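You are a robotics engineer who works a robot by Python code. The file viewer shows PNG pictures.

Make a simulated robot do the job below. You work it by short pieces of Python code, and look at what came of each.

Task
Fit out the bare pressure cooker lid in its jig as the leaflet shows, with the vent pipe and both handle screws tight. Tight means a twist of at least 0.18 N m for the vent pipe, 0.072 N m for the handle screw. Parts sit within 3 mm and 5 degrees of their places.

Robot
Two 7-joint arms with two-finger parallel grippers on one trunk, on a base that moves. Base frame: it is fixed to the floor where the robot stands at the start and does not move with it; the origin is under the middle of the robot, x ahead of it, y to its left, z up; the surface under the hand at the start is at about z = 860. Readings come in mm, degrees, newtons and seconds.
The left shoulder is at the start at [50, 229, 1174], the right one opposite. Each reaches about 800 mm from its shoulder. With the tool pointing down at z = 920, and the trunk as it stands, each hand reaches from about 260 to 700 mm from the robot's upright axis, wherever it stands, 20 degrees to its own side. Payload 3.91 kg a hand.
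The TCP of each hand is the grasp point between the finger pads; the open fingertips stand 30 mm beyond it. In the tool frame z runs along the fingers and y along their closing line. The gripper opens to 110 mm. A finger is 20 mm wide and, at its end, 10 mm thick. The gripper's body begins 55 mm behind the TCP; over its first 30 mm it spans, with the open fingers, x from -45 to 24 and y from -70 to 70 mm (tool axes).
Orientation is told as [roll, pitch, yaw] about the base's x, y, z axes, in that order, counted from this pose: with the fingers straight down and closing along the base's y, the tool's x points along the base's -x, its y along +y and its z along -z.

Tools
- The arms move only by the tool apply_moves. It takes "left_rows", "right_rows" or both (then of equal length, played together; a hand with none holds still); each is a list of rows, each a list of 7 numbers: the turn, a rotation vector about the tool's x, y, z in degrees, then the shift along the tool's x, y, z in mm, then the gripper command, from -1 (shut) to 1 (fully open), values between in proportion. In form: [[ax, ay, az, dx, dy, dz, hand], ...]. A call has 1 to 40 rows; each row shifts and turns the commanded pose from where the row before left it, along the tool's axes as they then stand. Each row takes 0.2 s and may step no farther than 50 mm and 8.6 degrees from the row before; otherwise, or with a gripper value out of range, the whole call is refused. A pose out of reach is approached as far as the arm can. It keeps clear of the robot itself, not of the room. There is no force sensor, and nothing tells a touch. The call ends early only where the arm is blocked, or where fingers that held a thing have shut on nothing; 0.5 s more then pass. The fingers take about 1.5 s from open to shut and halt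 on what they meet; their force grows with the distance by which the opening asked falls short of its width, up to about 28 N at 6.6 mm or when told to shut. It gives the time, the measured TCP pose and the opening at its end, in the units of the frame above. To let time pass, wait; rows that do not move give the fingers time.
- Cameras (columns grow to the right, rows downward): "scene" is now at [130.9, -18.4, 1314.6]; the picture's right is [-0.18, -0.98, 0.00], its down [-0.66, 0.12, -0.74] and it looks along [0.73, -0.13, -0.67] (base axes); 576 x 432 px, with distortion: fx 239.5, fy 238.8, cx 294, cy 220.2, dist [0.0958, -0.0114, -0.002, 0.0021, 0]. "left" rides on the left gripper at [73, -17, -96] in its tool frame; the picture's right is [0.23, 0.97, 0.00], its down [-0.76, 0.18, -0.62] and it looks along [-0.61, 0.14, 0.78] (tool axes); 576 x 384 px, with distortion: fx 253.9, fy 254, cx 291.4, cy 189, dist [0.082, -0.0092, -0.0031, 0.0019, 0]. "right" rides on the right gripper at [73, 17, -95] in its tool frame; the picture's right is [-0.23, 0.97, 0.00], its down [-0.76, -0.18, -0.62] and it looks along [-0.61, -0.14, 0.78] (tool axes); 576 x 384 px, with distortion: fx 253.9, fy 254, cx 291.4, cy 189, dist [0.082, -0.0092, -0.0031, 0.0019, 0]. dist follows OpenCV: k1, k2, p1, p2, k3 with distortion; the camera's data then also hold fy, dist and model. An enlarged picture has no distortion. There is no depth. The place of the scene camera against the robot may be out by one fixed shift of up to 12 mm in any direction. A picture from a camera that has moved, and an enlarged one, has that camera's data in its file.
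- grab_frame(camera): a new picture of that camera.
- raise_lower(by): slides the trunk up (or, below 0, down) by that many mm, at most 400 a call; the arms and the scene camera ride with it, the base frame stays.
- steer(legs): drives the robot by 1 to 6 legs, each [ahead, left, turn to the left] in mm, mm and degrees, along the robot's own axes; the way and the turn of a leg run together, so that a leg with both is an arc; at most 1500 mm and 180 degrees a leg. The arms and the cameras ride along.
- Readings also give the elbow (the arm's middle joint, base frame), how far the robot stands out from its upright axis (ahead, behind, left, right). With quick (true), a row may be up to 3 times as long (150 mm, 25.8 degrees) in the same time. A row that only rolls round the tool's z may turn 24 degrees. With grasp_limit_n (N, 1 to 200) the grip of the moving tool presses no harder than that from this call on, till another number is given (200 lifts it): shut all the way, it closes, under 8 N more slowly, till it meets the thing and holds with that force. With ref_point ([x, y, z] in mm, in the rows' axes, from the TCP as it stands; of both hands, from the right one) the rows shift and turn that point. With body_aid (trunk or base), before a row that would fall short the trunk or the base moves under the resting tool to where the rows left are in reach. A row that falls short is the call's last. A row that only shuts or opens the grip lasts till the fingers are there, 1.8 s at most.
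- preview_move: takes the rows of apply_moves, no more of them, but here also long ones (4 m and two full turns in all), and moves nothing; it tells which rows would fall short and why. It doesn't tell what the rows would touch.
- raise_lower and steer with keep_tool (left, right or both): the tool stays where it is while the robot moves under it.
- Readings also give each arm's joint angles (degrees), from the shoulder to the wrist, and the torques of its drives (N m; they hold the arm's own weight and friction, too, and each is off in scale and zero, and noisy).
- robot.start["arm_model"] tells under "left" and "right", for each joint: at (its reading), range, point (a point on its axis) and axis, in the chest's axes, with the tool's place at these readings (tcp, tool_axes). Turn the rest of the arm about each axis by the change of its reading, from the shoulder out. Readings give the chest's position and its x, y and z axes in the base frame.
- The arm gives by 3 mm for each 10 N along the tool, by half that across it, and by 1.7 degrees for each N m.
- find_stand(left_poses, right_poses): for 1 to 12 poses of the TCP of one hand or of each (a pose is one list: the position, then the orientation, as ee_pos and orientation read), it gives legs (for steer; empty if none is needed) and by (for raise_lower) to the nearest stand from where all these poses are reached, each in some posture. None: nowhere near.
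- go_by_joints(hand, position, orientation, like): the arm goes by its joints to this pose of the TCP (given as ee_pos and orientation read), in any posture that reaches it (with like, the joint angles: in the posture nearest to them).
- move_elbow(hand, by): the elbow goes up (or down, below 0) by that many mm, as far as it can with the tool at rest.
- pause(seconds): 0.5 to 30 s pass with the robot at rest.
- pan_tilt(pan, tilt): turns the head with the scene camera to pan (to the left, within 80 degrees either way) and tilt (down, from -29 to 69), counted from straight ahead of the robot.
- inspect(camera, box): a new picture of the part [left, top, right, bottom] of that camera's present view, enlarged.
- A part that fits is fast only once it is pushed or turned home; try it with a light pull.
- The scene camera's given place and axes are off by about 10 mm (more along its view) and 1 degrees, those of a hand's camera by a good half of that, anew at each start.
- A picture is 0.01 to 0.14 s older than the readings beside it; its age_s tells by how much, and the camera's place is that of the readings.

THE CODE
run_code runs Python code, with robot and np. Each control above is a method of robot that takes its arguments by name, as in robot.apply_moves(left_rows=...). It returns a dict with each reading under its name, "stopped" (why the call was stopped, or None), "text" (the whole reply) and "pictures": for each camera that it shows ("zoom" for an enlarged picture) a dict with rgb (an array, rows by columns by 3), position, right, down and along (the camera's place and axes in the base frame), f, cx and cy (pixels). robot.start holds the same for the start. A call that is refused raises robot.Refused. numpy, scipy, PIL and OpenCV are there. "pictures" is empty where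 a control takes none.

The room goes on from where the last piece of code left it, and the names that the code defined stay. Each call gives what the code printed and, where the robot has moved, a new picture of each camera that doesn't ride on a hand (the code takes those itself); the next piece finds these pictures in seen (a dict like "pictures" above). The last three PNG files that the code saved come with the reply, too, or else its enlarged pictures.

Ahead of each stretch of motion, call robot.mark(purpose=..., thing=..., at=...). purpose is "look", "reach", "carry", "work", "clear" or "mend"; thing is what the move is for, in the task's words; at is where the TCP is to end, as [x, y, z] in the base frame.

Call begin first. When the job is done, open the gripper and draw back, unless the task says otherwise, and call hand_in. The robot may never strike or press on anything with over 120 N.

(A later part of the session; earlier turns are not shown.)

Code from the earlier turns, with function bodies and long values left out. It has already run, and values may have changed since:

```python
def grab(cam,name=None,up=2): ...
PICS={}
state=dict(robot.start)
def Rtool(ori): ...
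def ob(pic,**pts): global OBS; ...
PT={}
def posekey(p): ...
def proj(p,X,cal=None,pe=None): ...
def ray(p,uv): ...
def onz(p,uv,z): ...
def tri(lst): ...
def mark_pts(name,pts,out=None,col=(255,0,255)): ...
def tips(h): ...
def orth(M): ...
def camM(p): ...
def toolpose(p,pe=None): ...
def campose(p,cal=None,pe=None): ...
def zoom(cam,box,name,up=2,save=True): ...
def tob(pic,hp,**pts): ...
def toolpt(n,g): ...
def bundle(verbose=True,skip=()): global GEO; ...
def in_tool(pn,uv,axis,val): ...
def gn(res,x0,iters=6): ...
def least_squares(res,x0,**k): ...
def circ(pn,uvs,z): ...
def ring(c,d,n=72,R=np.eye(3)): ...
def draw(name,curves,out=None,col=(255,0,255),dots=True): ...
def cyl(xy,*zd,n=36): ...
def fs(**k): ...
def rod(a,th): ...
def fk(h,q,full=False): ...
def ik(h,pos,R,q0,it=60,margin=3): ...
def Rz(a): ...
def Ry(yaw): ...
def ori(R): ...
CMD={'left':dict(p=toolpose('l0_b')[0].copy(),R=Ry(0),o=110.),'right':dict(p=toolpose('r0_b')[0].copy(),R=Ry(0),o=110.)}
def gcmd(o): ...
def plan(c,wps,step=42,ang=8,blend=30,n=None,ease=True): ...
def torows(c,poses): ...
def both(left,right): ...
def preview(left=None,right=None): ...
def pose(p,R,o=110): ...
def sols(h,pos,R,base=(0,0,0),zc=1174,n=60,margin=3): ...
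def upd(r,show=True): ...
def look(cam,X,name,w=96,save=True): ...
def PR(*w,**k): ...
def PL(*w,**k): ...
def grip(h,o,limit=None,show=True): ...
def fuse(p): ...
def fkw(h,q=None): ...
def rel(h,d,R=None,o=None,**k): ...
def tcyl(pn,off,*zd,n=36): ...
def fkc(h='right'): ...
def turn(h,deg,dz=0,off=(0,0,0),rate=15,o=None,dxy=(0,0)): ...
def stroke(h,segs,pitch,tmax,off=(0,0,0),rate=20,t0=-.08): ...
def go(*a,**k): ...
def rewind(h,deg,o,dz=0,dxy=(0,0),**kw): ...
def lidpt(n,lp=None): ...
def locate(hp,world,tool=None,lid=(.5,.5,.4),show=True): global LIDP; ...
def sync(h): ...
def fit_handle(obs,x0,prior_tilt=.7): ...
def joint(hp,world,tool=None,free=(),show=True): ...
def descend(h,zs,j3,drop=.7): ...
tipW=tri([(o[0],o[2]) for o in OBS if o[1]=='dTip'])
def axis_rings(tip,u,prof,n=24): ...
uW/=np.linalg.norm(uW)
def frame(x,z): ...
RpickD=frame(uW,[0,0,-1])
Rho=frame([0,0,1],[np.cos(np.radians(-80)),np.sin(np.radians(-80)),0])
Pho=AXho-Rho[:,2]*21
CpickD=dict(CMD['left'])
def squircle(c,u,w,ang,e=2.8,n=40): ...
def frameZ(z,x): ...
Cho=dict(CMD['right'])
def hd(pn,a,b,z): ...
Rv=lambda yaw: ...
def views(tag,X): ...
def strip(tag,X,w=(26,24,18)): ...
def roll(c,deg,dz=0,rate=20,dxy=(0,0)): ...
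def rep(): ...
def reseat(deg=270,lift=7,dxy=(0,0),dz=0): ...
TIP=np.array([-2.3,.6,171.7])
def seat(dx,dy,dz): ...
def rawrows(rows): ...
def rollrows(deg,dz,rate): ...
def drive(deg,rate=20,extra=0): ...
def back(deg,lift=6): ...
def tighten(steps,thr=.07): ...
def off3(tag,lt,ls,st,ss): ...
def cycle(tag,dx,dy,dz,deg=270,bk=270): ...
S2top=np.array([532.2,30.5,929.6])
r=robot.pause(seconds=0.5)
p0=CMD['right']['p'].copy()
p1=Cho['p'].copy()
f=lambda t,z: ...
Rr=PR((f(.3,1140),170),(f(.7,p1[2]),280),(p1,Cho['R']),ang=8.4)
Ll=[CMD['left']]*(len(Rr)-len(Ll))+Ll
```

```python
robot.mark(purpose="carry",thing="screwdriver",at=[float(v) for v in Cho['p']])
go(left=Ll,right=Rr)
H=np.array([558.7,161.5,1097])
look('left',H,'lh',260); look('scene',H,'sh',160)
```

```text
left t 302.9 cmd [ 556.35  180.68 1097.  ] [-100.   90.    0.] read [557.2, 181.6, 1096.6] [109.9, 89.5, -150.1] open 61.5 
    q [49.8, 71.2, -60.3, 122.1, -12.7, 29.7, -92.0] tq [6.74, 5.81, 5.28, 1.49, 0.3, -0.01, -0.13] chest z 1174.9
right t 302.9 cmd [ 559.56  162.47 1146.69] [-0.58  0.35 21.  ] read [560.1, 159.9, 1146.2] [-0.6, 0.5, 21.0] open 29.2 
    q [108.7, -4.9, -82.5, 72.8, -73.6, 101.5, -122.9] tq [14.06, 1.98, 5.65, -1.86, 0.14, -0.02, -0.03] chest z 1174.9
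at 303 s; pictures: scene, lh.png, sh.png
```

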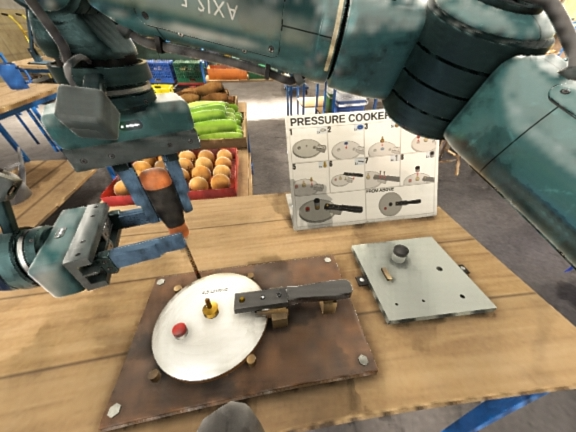

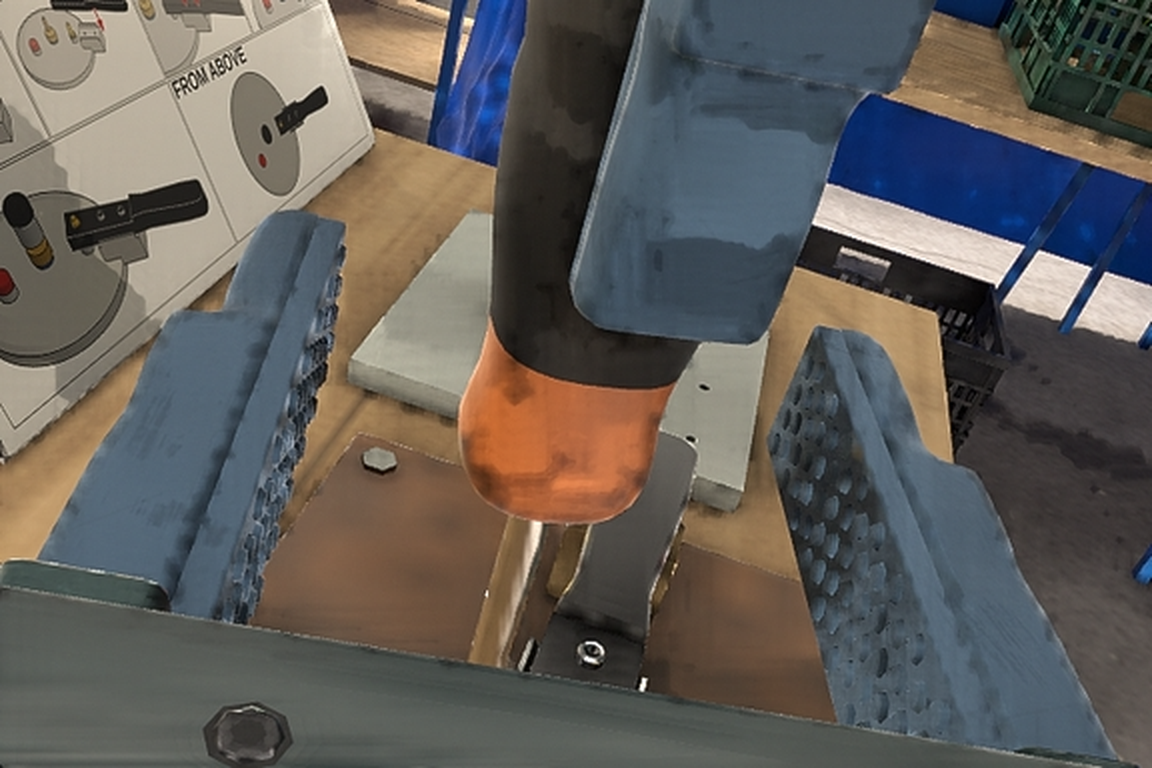

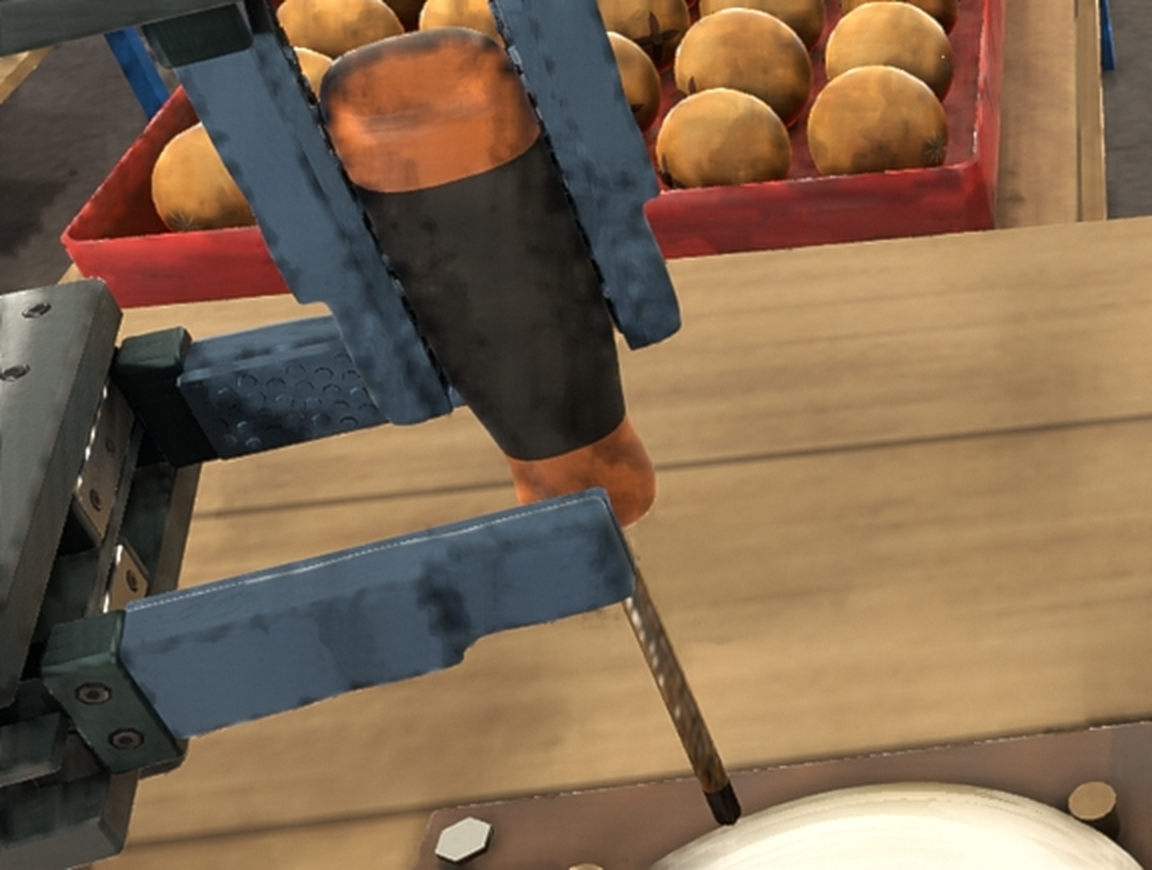

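```python
pl_=zoom('left',[200,150,300,220],'_l',save=False); pr_=zoom('right',[200,150,300,220],'_r',save=False)
print(pl_['tc'],pl_['tcp'],pr_['tc'],pr_['tcp'])
ax=(pr_['tc']+pr_['tcp'])/2+pr_['RT']@(TIP*50/171.7)
print(ax,(ax-(pl_['tc']+pl_['tcp'])/2)@pl_['RT'])
print([k for k in PICS][-140:])
```

```text
[ 555.26  181.54 1095.53] [ 557.2  181.6 1096.6] [ 559.    160.97 1145.58] [ 560.1  159.9 1146.2]
[ 559.84  160.18 1095.89] [-0.25  0.18 21.7 ]
['r28', 'r29', 's30', 'r30', 'l31', 's31', 'l32', 'l33', 's33', 'l34', 's34', 'l35', 's35', 's36', 's37', 'r38', 's38', 'l38', 'r39', 'r40', 's40', 'r40z', 'r41', 's41', 'r42', 's42', 'r43', 's43', 'r44', 's45', 'r46', 's46', 's47', 'r48', 's48', 'r49', 's49', 'r50', 's50', 'r51', 'r52', 's52', 'l52', 's52d', 'l53', 's53', 's54', 'l54', 'r54', 'r55', 's55', 'r56', 'r57', 'r57s', 'l57', 'r58', 'l58', 's58', 'r59', 'l59', 's59', 'r60', 'l60', 's60', 'r61', 'l61', 's61', 'r62', 'l62', 's62', 'r63', 'l63', 's63', 'r64', 'l64', 's64', 'r65', 'l65', 's65', 'r65w', 'r66', 'l66', 's66', 'r67', 'l67', 's67', 'r68', 'l68', 's68', 'r69', 'l69', 's69', 'l69b', 'r70', 'l70', 's70', 'r71', 'l71', 's71', 'r72', 'l72', 's72', 'r73', 'l73', 's73', 'r74', 'l74', 's74', 'r75', 'l75', 's75', 'r76', 'l76', 's76', 'r77', 'l77', 's77', 'r78', 'l78', 's78', 'r79', 'l79', 's79', 'l79b', 'ra', 'la', 'sa', 'rb', 'lb', 'sb', 'rc', 'lc', 'sc', 'rd', 'ld', 'sd', 'lh', 'sh', '_l', '_r']
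at 303 s; pictures: 694_zoom.png, 695_zoom.png
```

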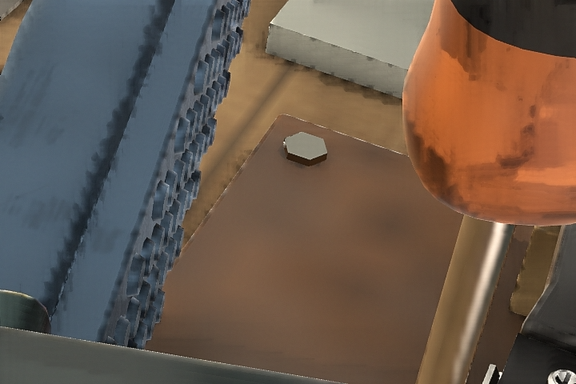

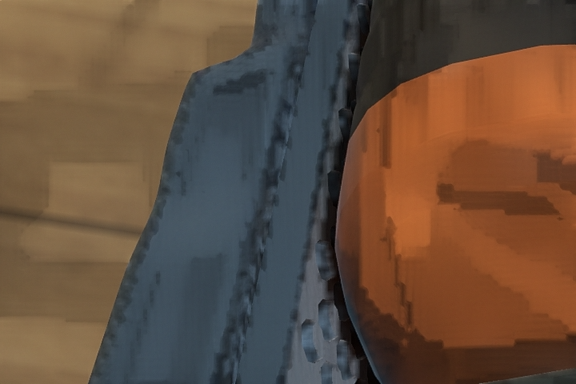

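```python
pL=CMD['left']['p']+Rho[:,2]*2.3
robot.mark(purpose="reach",thing="screwdriver",at=[float(v) for v in pL])
go(left=[dict(p=pL,R=Rho,o=50),dict(p=pL,R=Rho,o=0)],grasp_limit_n=200)
print(state['right_opening'],state['right_joint torques'])
look('left',H,'lh2',260); look('scene',H,'sh2',160)
```

```text
left t 303.8 cmd [ 556.75  178.42 1097.  ] [-100.   90.    0.] read [558.0, 178.4, 1096.8] [108.5, 89.6, -151.6] open 26.8 
    q [50.0, 70.8, -60.5, 122.1, -13.1, 29.4, -91.6] tq [7.05, 6.1, 5.37, 0.8, 0.23, -0.23, -0.11] chest z 1174.9
29.2 [13.78, 1.08, 5.58, -1.93, 0.45, -0.11, -0.07]
at 304 s; pictures: scene, lh2.png, sh2.png
```

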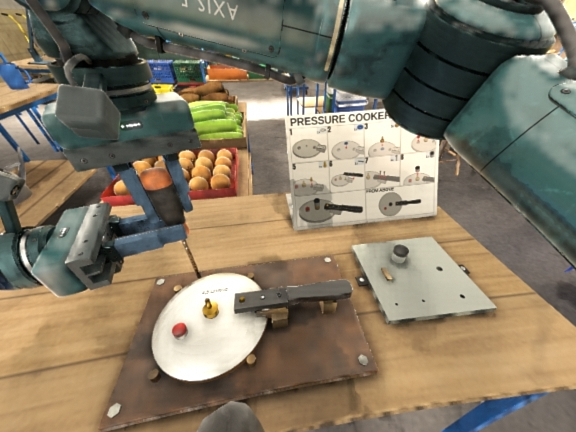

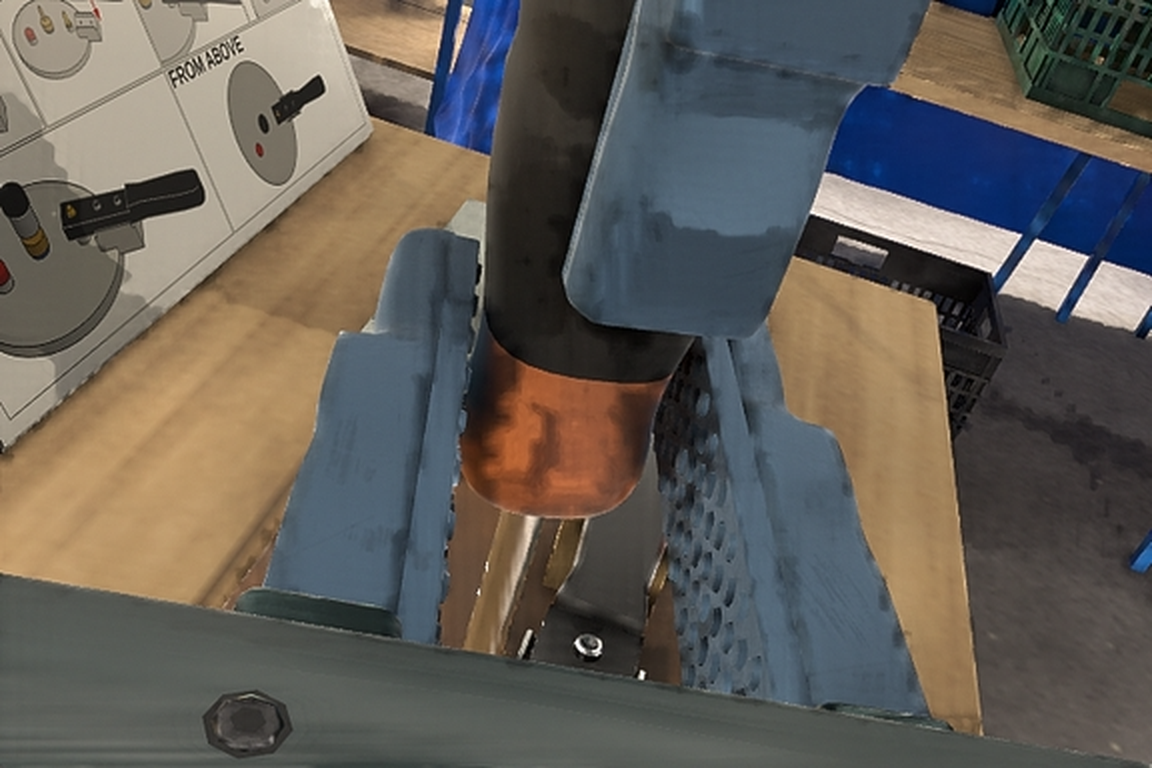

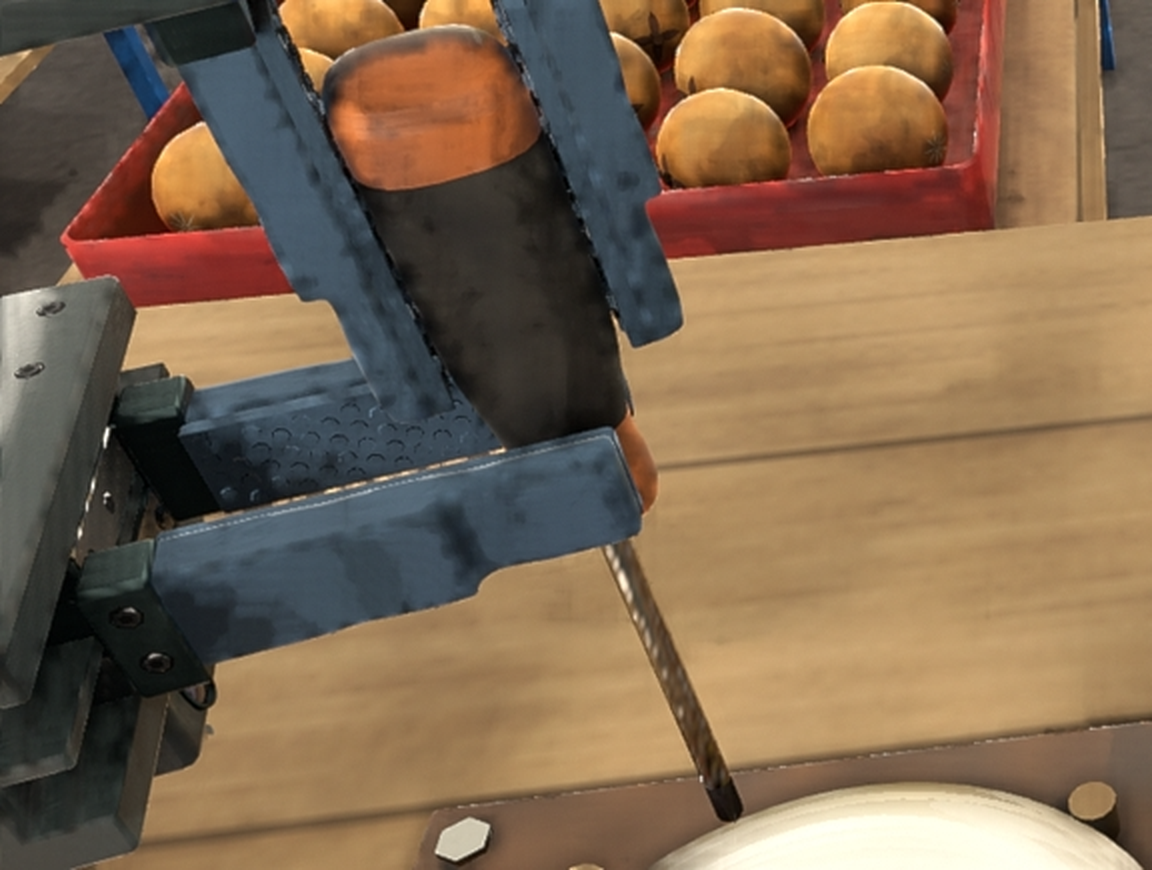

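```python
W0=np.array([608,-265.5,890])
look('scene',W0,'sw',60)
draw('sw',cyl(W0[:2],(872,28),(895,28),(895,30),(907,30)))
zoom('scene',[290,180,376,232],'sleaf')
```

```text
at 304 s; pictures: sw.png, sleaf.png
```

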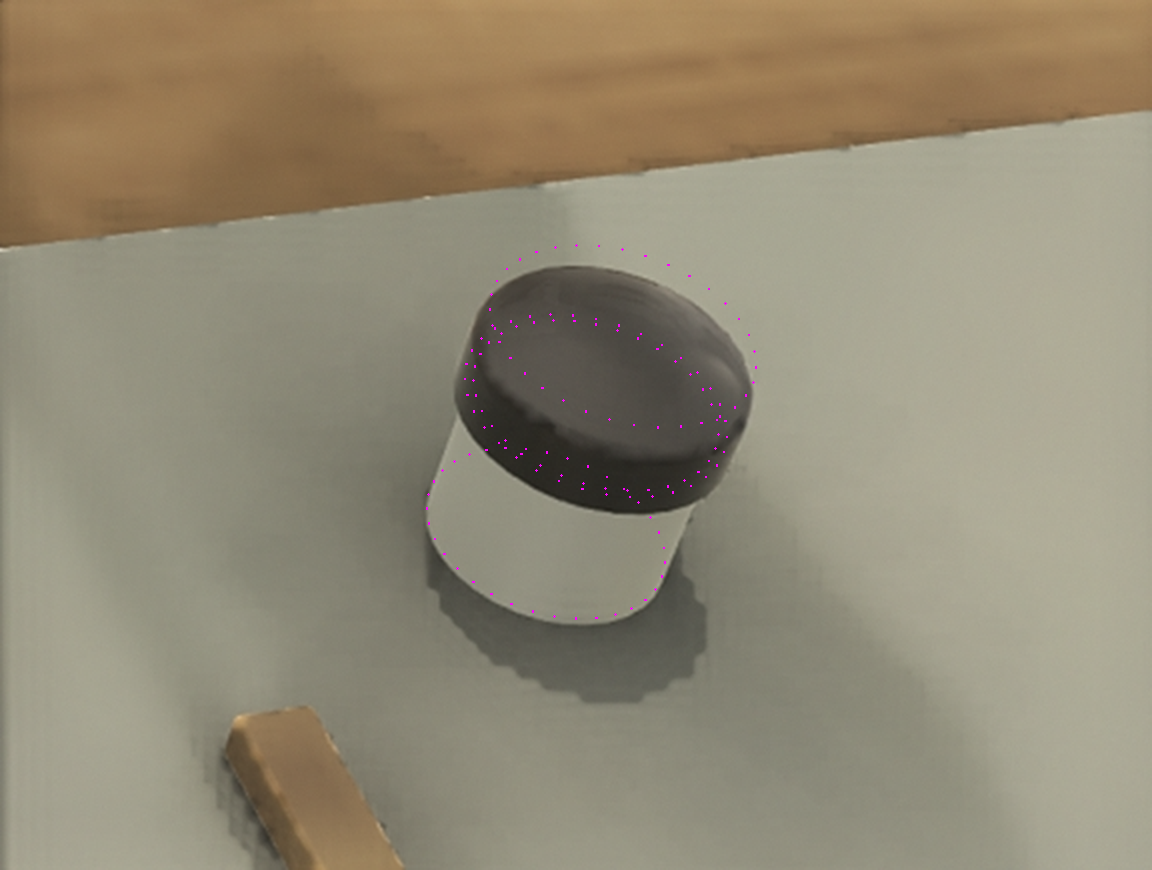

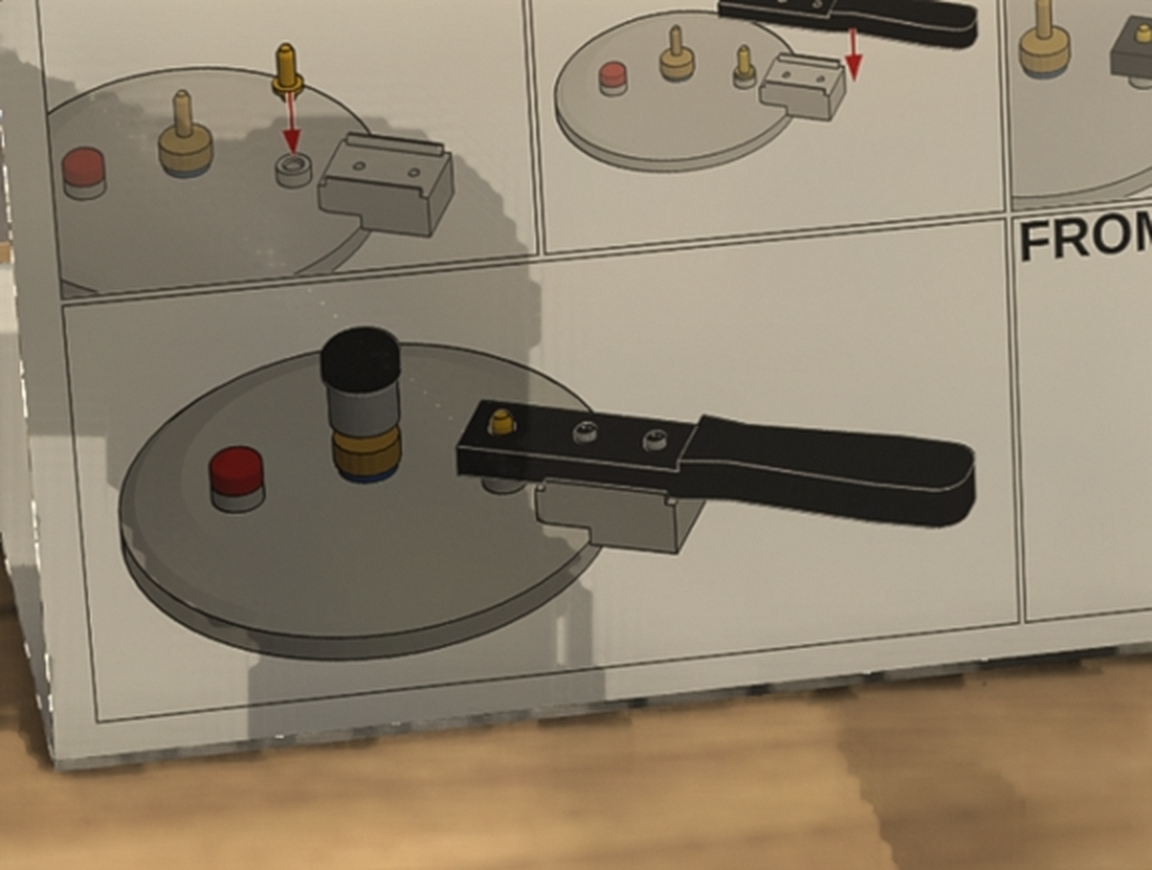

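```python
W0=np.array([607.5,-265.3,890])
draw('sw',cyl(W0[:2],(872,28.5),(893.5,32),(901.5,32),(903.5,28)))
zoom('scene',[396,148,444,186],'sleaf')
for k in ['tipW','uW','ventTop']: print(k,globals().get(k))
print(PT)
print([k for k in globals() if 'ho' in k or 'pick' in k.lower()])
```

```text
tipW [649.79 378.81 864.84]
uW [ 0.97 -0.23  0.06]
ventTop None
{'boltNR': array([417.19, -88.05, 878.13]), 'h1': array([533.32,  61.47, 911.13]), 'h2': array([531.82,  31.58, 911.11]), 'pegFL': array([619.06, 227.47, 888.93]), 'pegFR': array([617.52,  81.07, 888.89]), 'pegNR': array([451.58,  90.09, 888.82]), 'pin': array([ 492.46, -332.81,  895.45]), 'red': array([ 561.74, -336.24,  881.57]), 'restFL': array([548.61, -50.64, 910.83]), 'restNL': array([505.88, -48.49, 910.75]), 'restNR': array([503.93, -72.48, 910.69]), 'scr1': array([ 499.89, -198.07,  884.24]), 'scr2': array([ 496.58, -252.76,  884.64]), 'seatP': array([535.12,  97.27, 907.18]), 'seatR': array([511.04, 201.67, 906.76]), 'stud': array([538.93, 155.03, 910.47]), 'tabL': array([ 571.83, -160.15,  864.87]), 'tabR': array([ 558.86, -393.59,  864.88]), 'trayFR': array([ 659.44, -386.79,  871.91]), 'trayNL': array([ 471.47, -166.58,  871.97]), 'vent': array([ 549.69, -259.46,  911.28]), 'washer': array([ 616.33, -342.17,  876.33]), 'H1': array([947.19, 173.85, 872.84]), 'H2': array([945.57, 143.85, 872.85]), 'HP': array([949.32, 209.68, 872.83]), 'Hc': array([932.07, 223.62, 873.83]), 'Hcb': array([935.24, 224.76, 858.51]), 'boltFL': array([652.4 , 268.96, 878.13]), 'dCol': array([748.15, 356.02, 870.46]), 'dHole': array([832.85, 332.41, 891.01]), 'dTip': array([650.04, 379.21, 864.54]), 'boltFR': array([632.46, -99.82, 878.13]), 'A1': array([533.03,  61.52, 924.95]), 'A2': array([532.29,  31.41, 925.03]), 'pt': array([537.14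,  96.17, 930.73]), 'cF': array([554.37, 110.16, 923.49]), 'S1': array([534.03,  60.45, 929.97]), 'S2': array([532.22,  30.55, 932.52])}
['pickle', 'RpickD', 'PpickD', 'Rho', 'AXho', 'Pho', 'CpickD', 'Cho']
at 304 s; pictures: sw.png, sleaf.png
```

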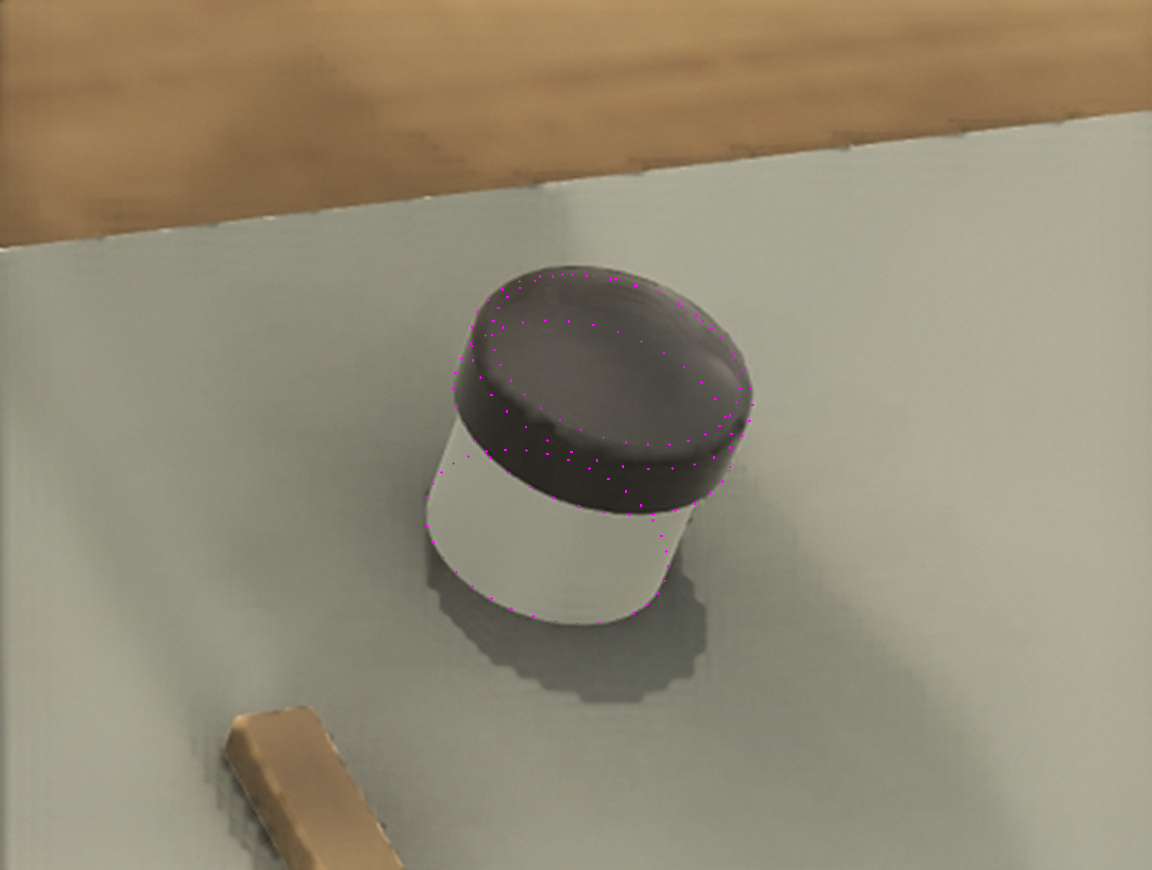

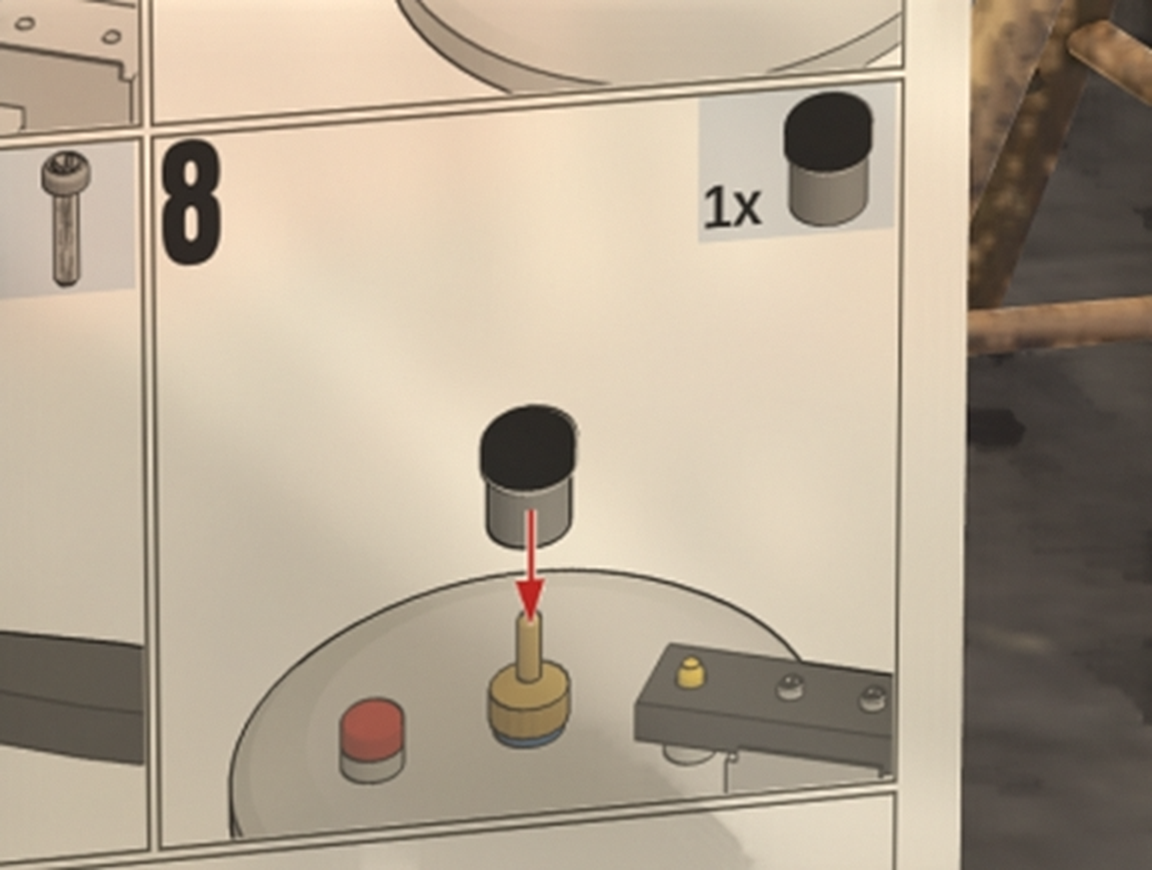

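```python
W0=np.array([607.6,-265.4,890])
pR=CMD['right']['p'].copy()
robot.mark(purpose="clear",thing="screwdriver",at=[float(pR[0]),float(pR[1]),1222.])
c1=dict(CMD['right'],o=54)
R1=[c1]+plan(c1,[([pR[0],pR[1],1222],None,54)],step=30)
R2=plan(R1[-1],[([568,85,1222],12,54),([W0[0],W0[1],1010],-20,54),([W0[0],W0[1],962],-20,54)],step=38)
L2=PL((CpickD['p']+[0,0,105],RpickD),(CpickD['p']+[0,0,14],RpickD),step=30)
L2=[CMD['left']]*3+L2
print(len(R1),len(R2),len(L2))
n=max(len(R2),len(L2))
R2=plan(R1[-1],[([568,85,1222],12,54),([W0[0],W0[1],1010],-20,54),([W0[0],W0[1],962],-20,54)],step=38,n=n)
L2=L2+[L2[-1]]*(n-len(L2))
# driver tip and end along the left path
tipL=(np.array([562,160.5,975])-CMD['left']['p'])@Rho; endL=(np.array([559.5,160.5,1177])-CMD['left']['p'])@Rho
print(tipL,endL)
for l,r in zip(L2,R2): print(np.round(l['p']),np.round(l['p']+l['R']@tipL),np.round(l['p']+l['R']@endL),np.round(r['p']))
preview(left=[CMD['left']]*len(R1)+L2,right=R1+R2)
```

```text
5 16 21
[-122.     -2.06   18.55] [80.    0.41 18.12]
[ 557.  178. 1097.] [562. 160. 975.] [ 560.  160. 1177.] [ 561.  151. 1222.]
[ 557.  178. 1097.] [562. 160. 975.] [ 560.  160. 1177.] [ 563.  131. 1222.]
[ 557.  178. 1097.] [562. 160. 975.] [ 560.  160. 1177.] [ 566.  103. 1221.]
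[ 563.  184. 1094.] [565. 170. 971.] [ 569.  163. 1173.] [ 569.   77. 1215.]
[ 575.  193. 1089.] [570. 188. 965.] [ 587.  168. 1166.] [ 572.   53. 1203.]
[ 591.  206. 1081.] [575. 211. 959.] [ 611.  176. 1155.] [ 574.   29. 1188.]
[ 607.  220. 1074.] [581. 233. 954.] [ 635.  184. 1143.] [ 577.    6. 1174.]
[ 623.  233. 1067.] [586. 254. 951.] [ 659.  194. 1129.] [ 580.  -18. 1160.]
[ 639.  246. 1059.] [591. 274. 949.] [ 682.  205. 1115.] [ 582.  -42. 1145.]
[ 654.  259. 1052.] [596. 292. 949.] [ 705.  217. 1101.] [ 585.  -66. 1131.]
[ 670.  272. 1045.] [601. 310. 950.] [ 728.  230. 1085.] [ 588.  -89. 1117.]
[ 686.  285. 1037.] [607. 325. 952.] [ 750.  244. 1069.] [ 590. -113. 1102.]
[ 702.  298. 1030.] [613. 339. 955.] [ 771.  259. 1053.] [ 593. -137. 1088.]
[ 718.  311. 1023.] [620. 352. 959.] [ 791.  275. 1037.] [ 596. -160. 1073.]
[ 734.  324. 1015.] [629. 363. 964.] [ 810.  293. 1020.] [ 598. -184. 1059.]
[ 750.  337. 1008.] [638. 372. 968.] [ 827.  311. 1004.] [ 601. -208. 1045.]
[762. 347. 996.] [646. 377. 968.] [841. 327. 984.] [ 604. -232. 1030.]
[767. 351. 973.] [650. 381. 947.] [846. 332. 960.] [ 606. -253. 1015.]
[767. 351. 943.] [650. 381. 917.] [846. 332. 930.] [ 607. -264.  993.]
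[767. 351. 921.] [650. 381. 895.] [846. 332. 908.] [ 608. -265.  973.]
[767. 351. 909.] [650. 381. 883.] [846. 332. 896.] [ 608. -265.  962.]
every row is in reach
at 304 s; pictures: scene
```

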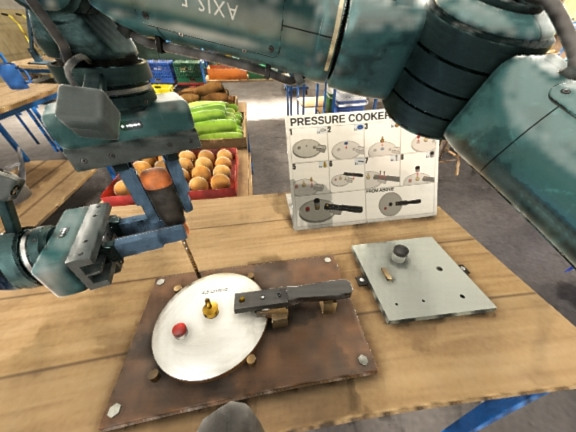

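```python
robot.mark(purpose="clear",thing="screwdriver",at=[float(pR[0]),float(pR[1]),1222.])
go(right=R1)
print(state['left_opening'])
assert 25<state['left_opening']<29
robot.mark(purpose="carry",thing="screwdriver",at=[float(v) for v in CpickD['p']])
go(left=L2,right=R2)
look('left',np.array([740,358,880]),'lp',420)
look('right',W0,'rw',130); draw('rw',cyl(W0[:2],(872,28),(893.5,32),(902,32),(904,28)))
```

```text
right t 305.7 cmd [ 559.56  162.47 1222.  ] [-0.58  0.35 21.  ] read [558.2, 159.3, 1221.5] [-0.6, 0.5, 21.4] open 54.2 
    q [120.2, -7.0, -84.7, 63.2, -63.3, 104.8, -128.9] tq [13.05, 3.11, 4.55, -3.08, 0.13, 0.06, -0.1] chest z 1175.3
26.8
left t 310.4 cmd [766.95 351.11 909.17] [  0.    3.7 166.7] read [765.2, 352.7, 907.3] [0.3, 3.3, 166.8] open 26.6 
    q [89.8, 35.2, -107.0, 57.5, -81.0, 72.2, 10.5] tq [14.92, 1.85, 4.77, -0.7, -0.19, -0.1, -0.08] chest z 1175.8
right t 310.4 cmd [ 607.6 -265.4  962. ] [  0.   0. -20.] read [608.2, -266.0, 962.0] [0.0, -0.1, -19.9] open 54.2 
    q [96.3, 59.7, -102.4, 97.2, -87.9, 82.6, -125.7] tq [11.58, -0.99, 5.88, -0.94, 0.13, -0.01, -0.04] chest z 1175.8
at 310 s; pictures: scene, lp.png, rw.png
```

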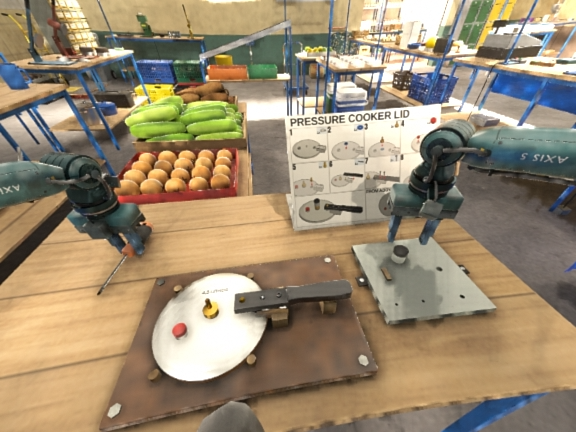

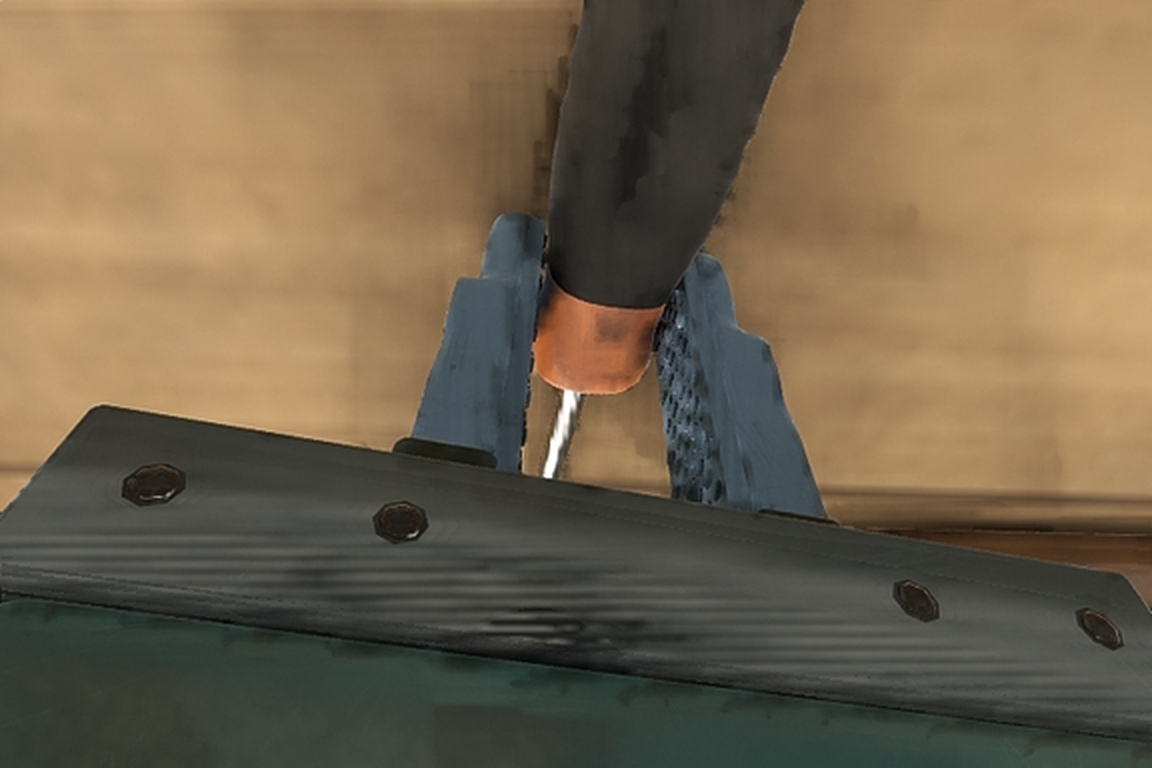

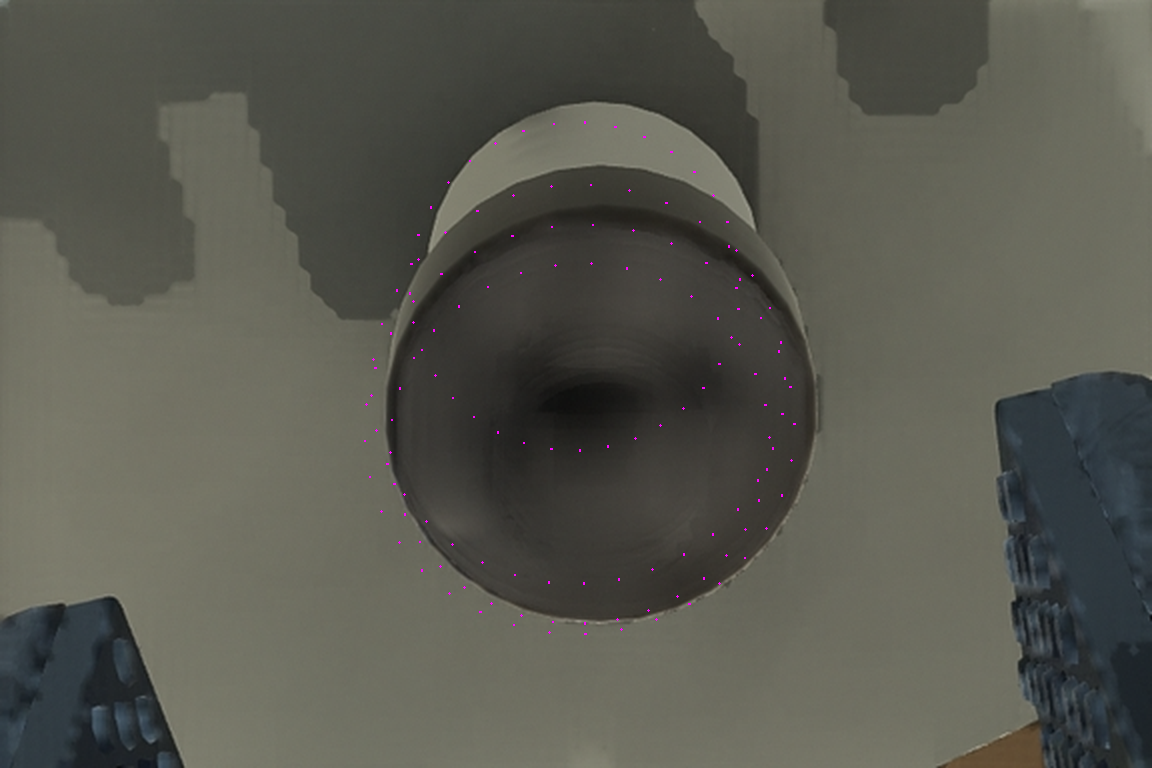

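```python
from scipy.optimize import least_squares
def circfit(pn,pts,z):
    X=np.array([onz(PICS[pn],q,z) for q in pts])[:,:2]
    s=least_squares(lambda v:np.linalg.norm(X-v[:2],axis=1)-v[2],np.r_[X.mean(0),10]); return s.x[:2],2*s.x[2],np.abs(s.fun).max()
top=[(386,420),(400,490),(440,553),(520,608),(600,622),(680,608),(760,548),(816,410)]
for z in (901,902,903): print(z,circfit('rw',top+[(598,207),(480,240),(720,240)],z))
print(circfit('rw',[(598,101),(520,121),(470,160),(440,207),(680,124),(730,177),(748,212)],872))
print(toolpose('rw')[0],PICS['rw']['tc'],PICS['rw']['tcp'])
look('scene',np.array([720,365,885]),'sp',90)
pl_=PICS['lp']; T,Rl=toolpose('lp'); print(T,pl_['tc'],pl_['tcp'])
draw('sp',[T+Rl@tipL,tipW,[T+Rl@tipL,T+Rl@endL]])
print(T+Rl@tipL)
```

```text
901 (array([ 607.83, -263.66]), np.float64(32.27686344752976), np.float64(0.2473375924815926))
902 (array([ 607.45, -263.44]), np.float64(32.07760633441563), np.float64(0.24581068538916995))
903 (array([ 607.08, -263.23]), np.float64(31.878349221306085), np.float64(0.2442837782987457))
(array([ 606.84, -263.15]), np.float64(27.46945248602973), np.float64(0.1063731921714055))
[ 607.47 -266.    961.93] [ 606.49 -267.21  961.73] [ 608.2 -266.   962. ]
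[764.8  352.96 907.39] [764.4  353.22 907.48] [765.2 352.7 907.3]
[647.69 382.41 881.88]
at 310 s; pictures: sp.png
```

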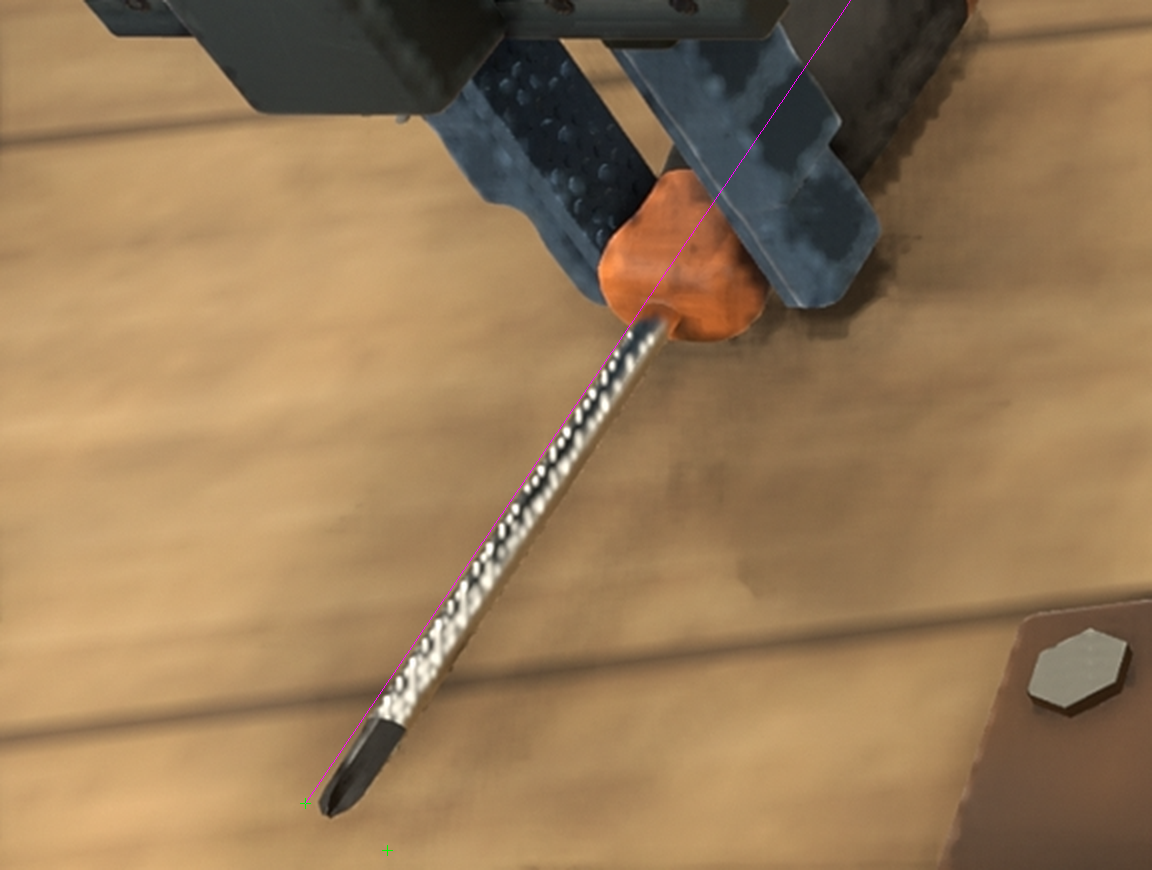

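```python
pl1=CMD['left']['p']+[1,-1,-12.5]
robot.mark(purpose="carry",thing="screwdriver",at=[float(v) for v in CpickD['p']])
go(left=PL((pl1,),step=6))
look('scene',np.array([720,365,885]),'sp',90); draw('sp',[tipW,[tipW,tipW+200*uW]])
```

```text
left t 311.4 cmd [767.95 350.11 896.67] [  0.    3.7 166.7] read [767.0, 349.8, 892.8] [0.3, 3.2, 166.8] open 26.6 
    q [88.2, 34.0, -107.0, 55.6, -81.1, 71.1, 10.0] tq [14.82, 1.64, 4.15, -1.05, -0.27, -0.24, -0.08] chest z 1175.8
at 311 s; pictures: scene, sp.png
```

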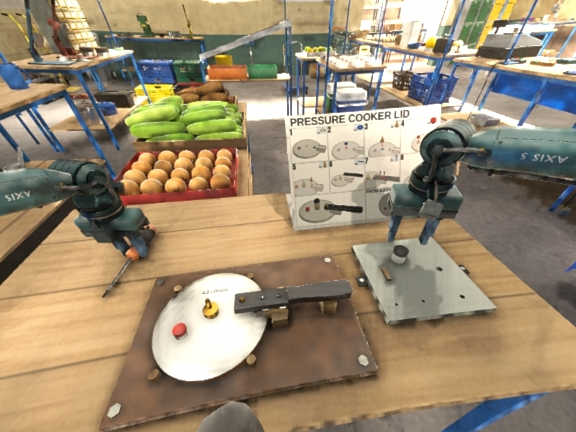

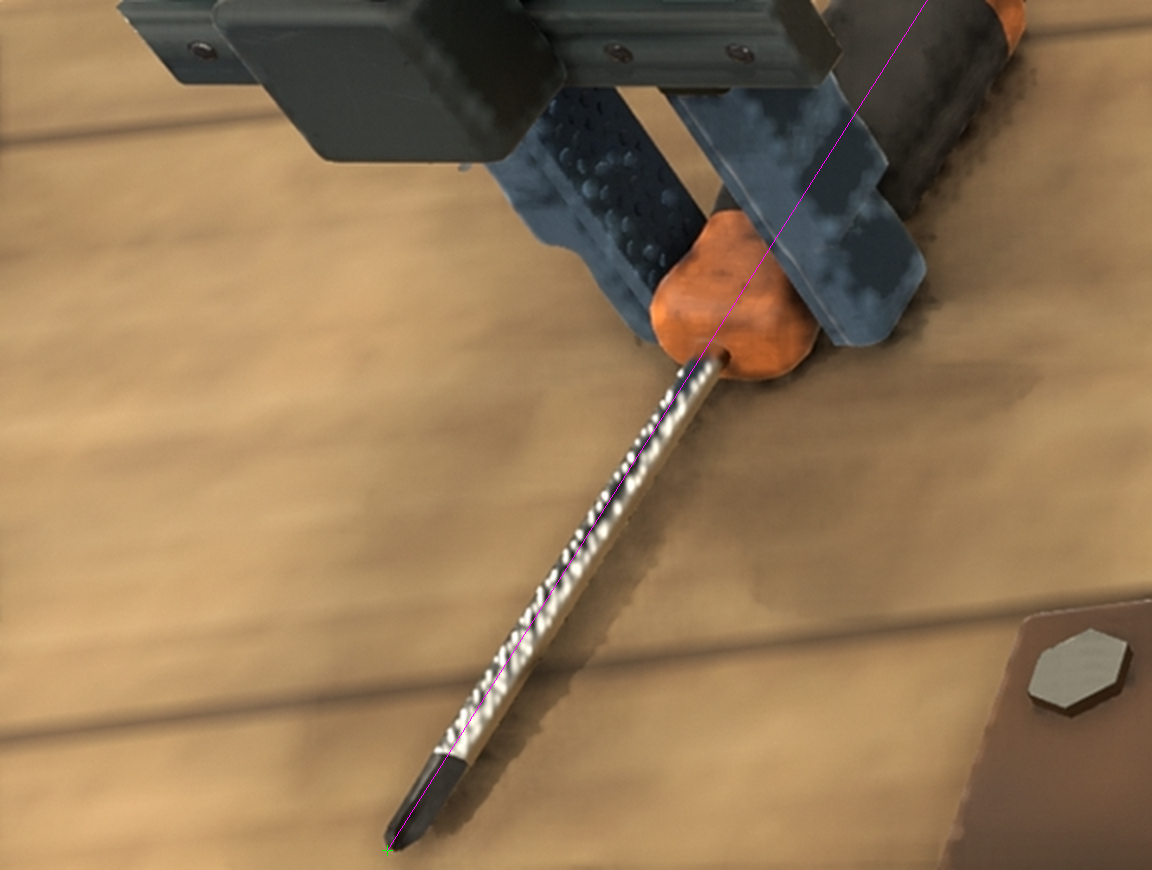

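```python
robot.mark(purpose="clear",thing="screwdriver",at=[690.,365.,1010.])
c1=dict(CMD['left'],o=48)
Lc=[c1]+plan(c1,[(c1['p']+[0,0,60],None,48),([690,365,1010],None,48)],step=32)
go(left=Lc)
pg=CMD['right']['p']+[-.4,2.4,-46]
robot.mark(purpose="reach",thing="weight",at=[float(v) for v in pg])
go(right=PR((pg,None,48),step=18))
look('right',W0,'rw2',190)
look('scene',np.array([740,360,875]),'sp',100); draw('sp',[tipW,[tipW,tipW+200*uW]])
V0=np.array([540.7,154.3,925])
look('scene',V0,'sv',48); draw('sv',cyl(V0[:2],(940.7,6),(939,8),(914,27),(904,27)))
```

```text
left t 313.9 cmd [ 690.  365. 1010.] [  0.    3.7 166.7] read [692.0, 365.4, 1008.2] [0.3, 3.4, 166.9] open 47.7 
    q [104.3, 50.8, -107.5, 85.0, -81.4, 81.4, 21.8] tq [11.36, -0.81, 5.45, -1.42, -0.11, 0.0, -0.2] chest z 1175.6
right t 315.2 cmd [ 607.2 -263.   916. ] [  0.   0. -20.] read [606.9, -265.7, 917.7] [-0.1, -0.1, -19.9] open 48.8 
    q [92.8, 58.4, -106.0, 96.1, -90.2, 76.3, -125.1] tq [11.87, -0.38, 5.93, -0.43, 0.13, -0.14, -0.07] chest z 1176.4
at 315 s; pictures: scene, rw2.png, sp.png, sv.png
```

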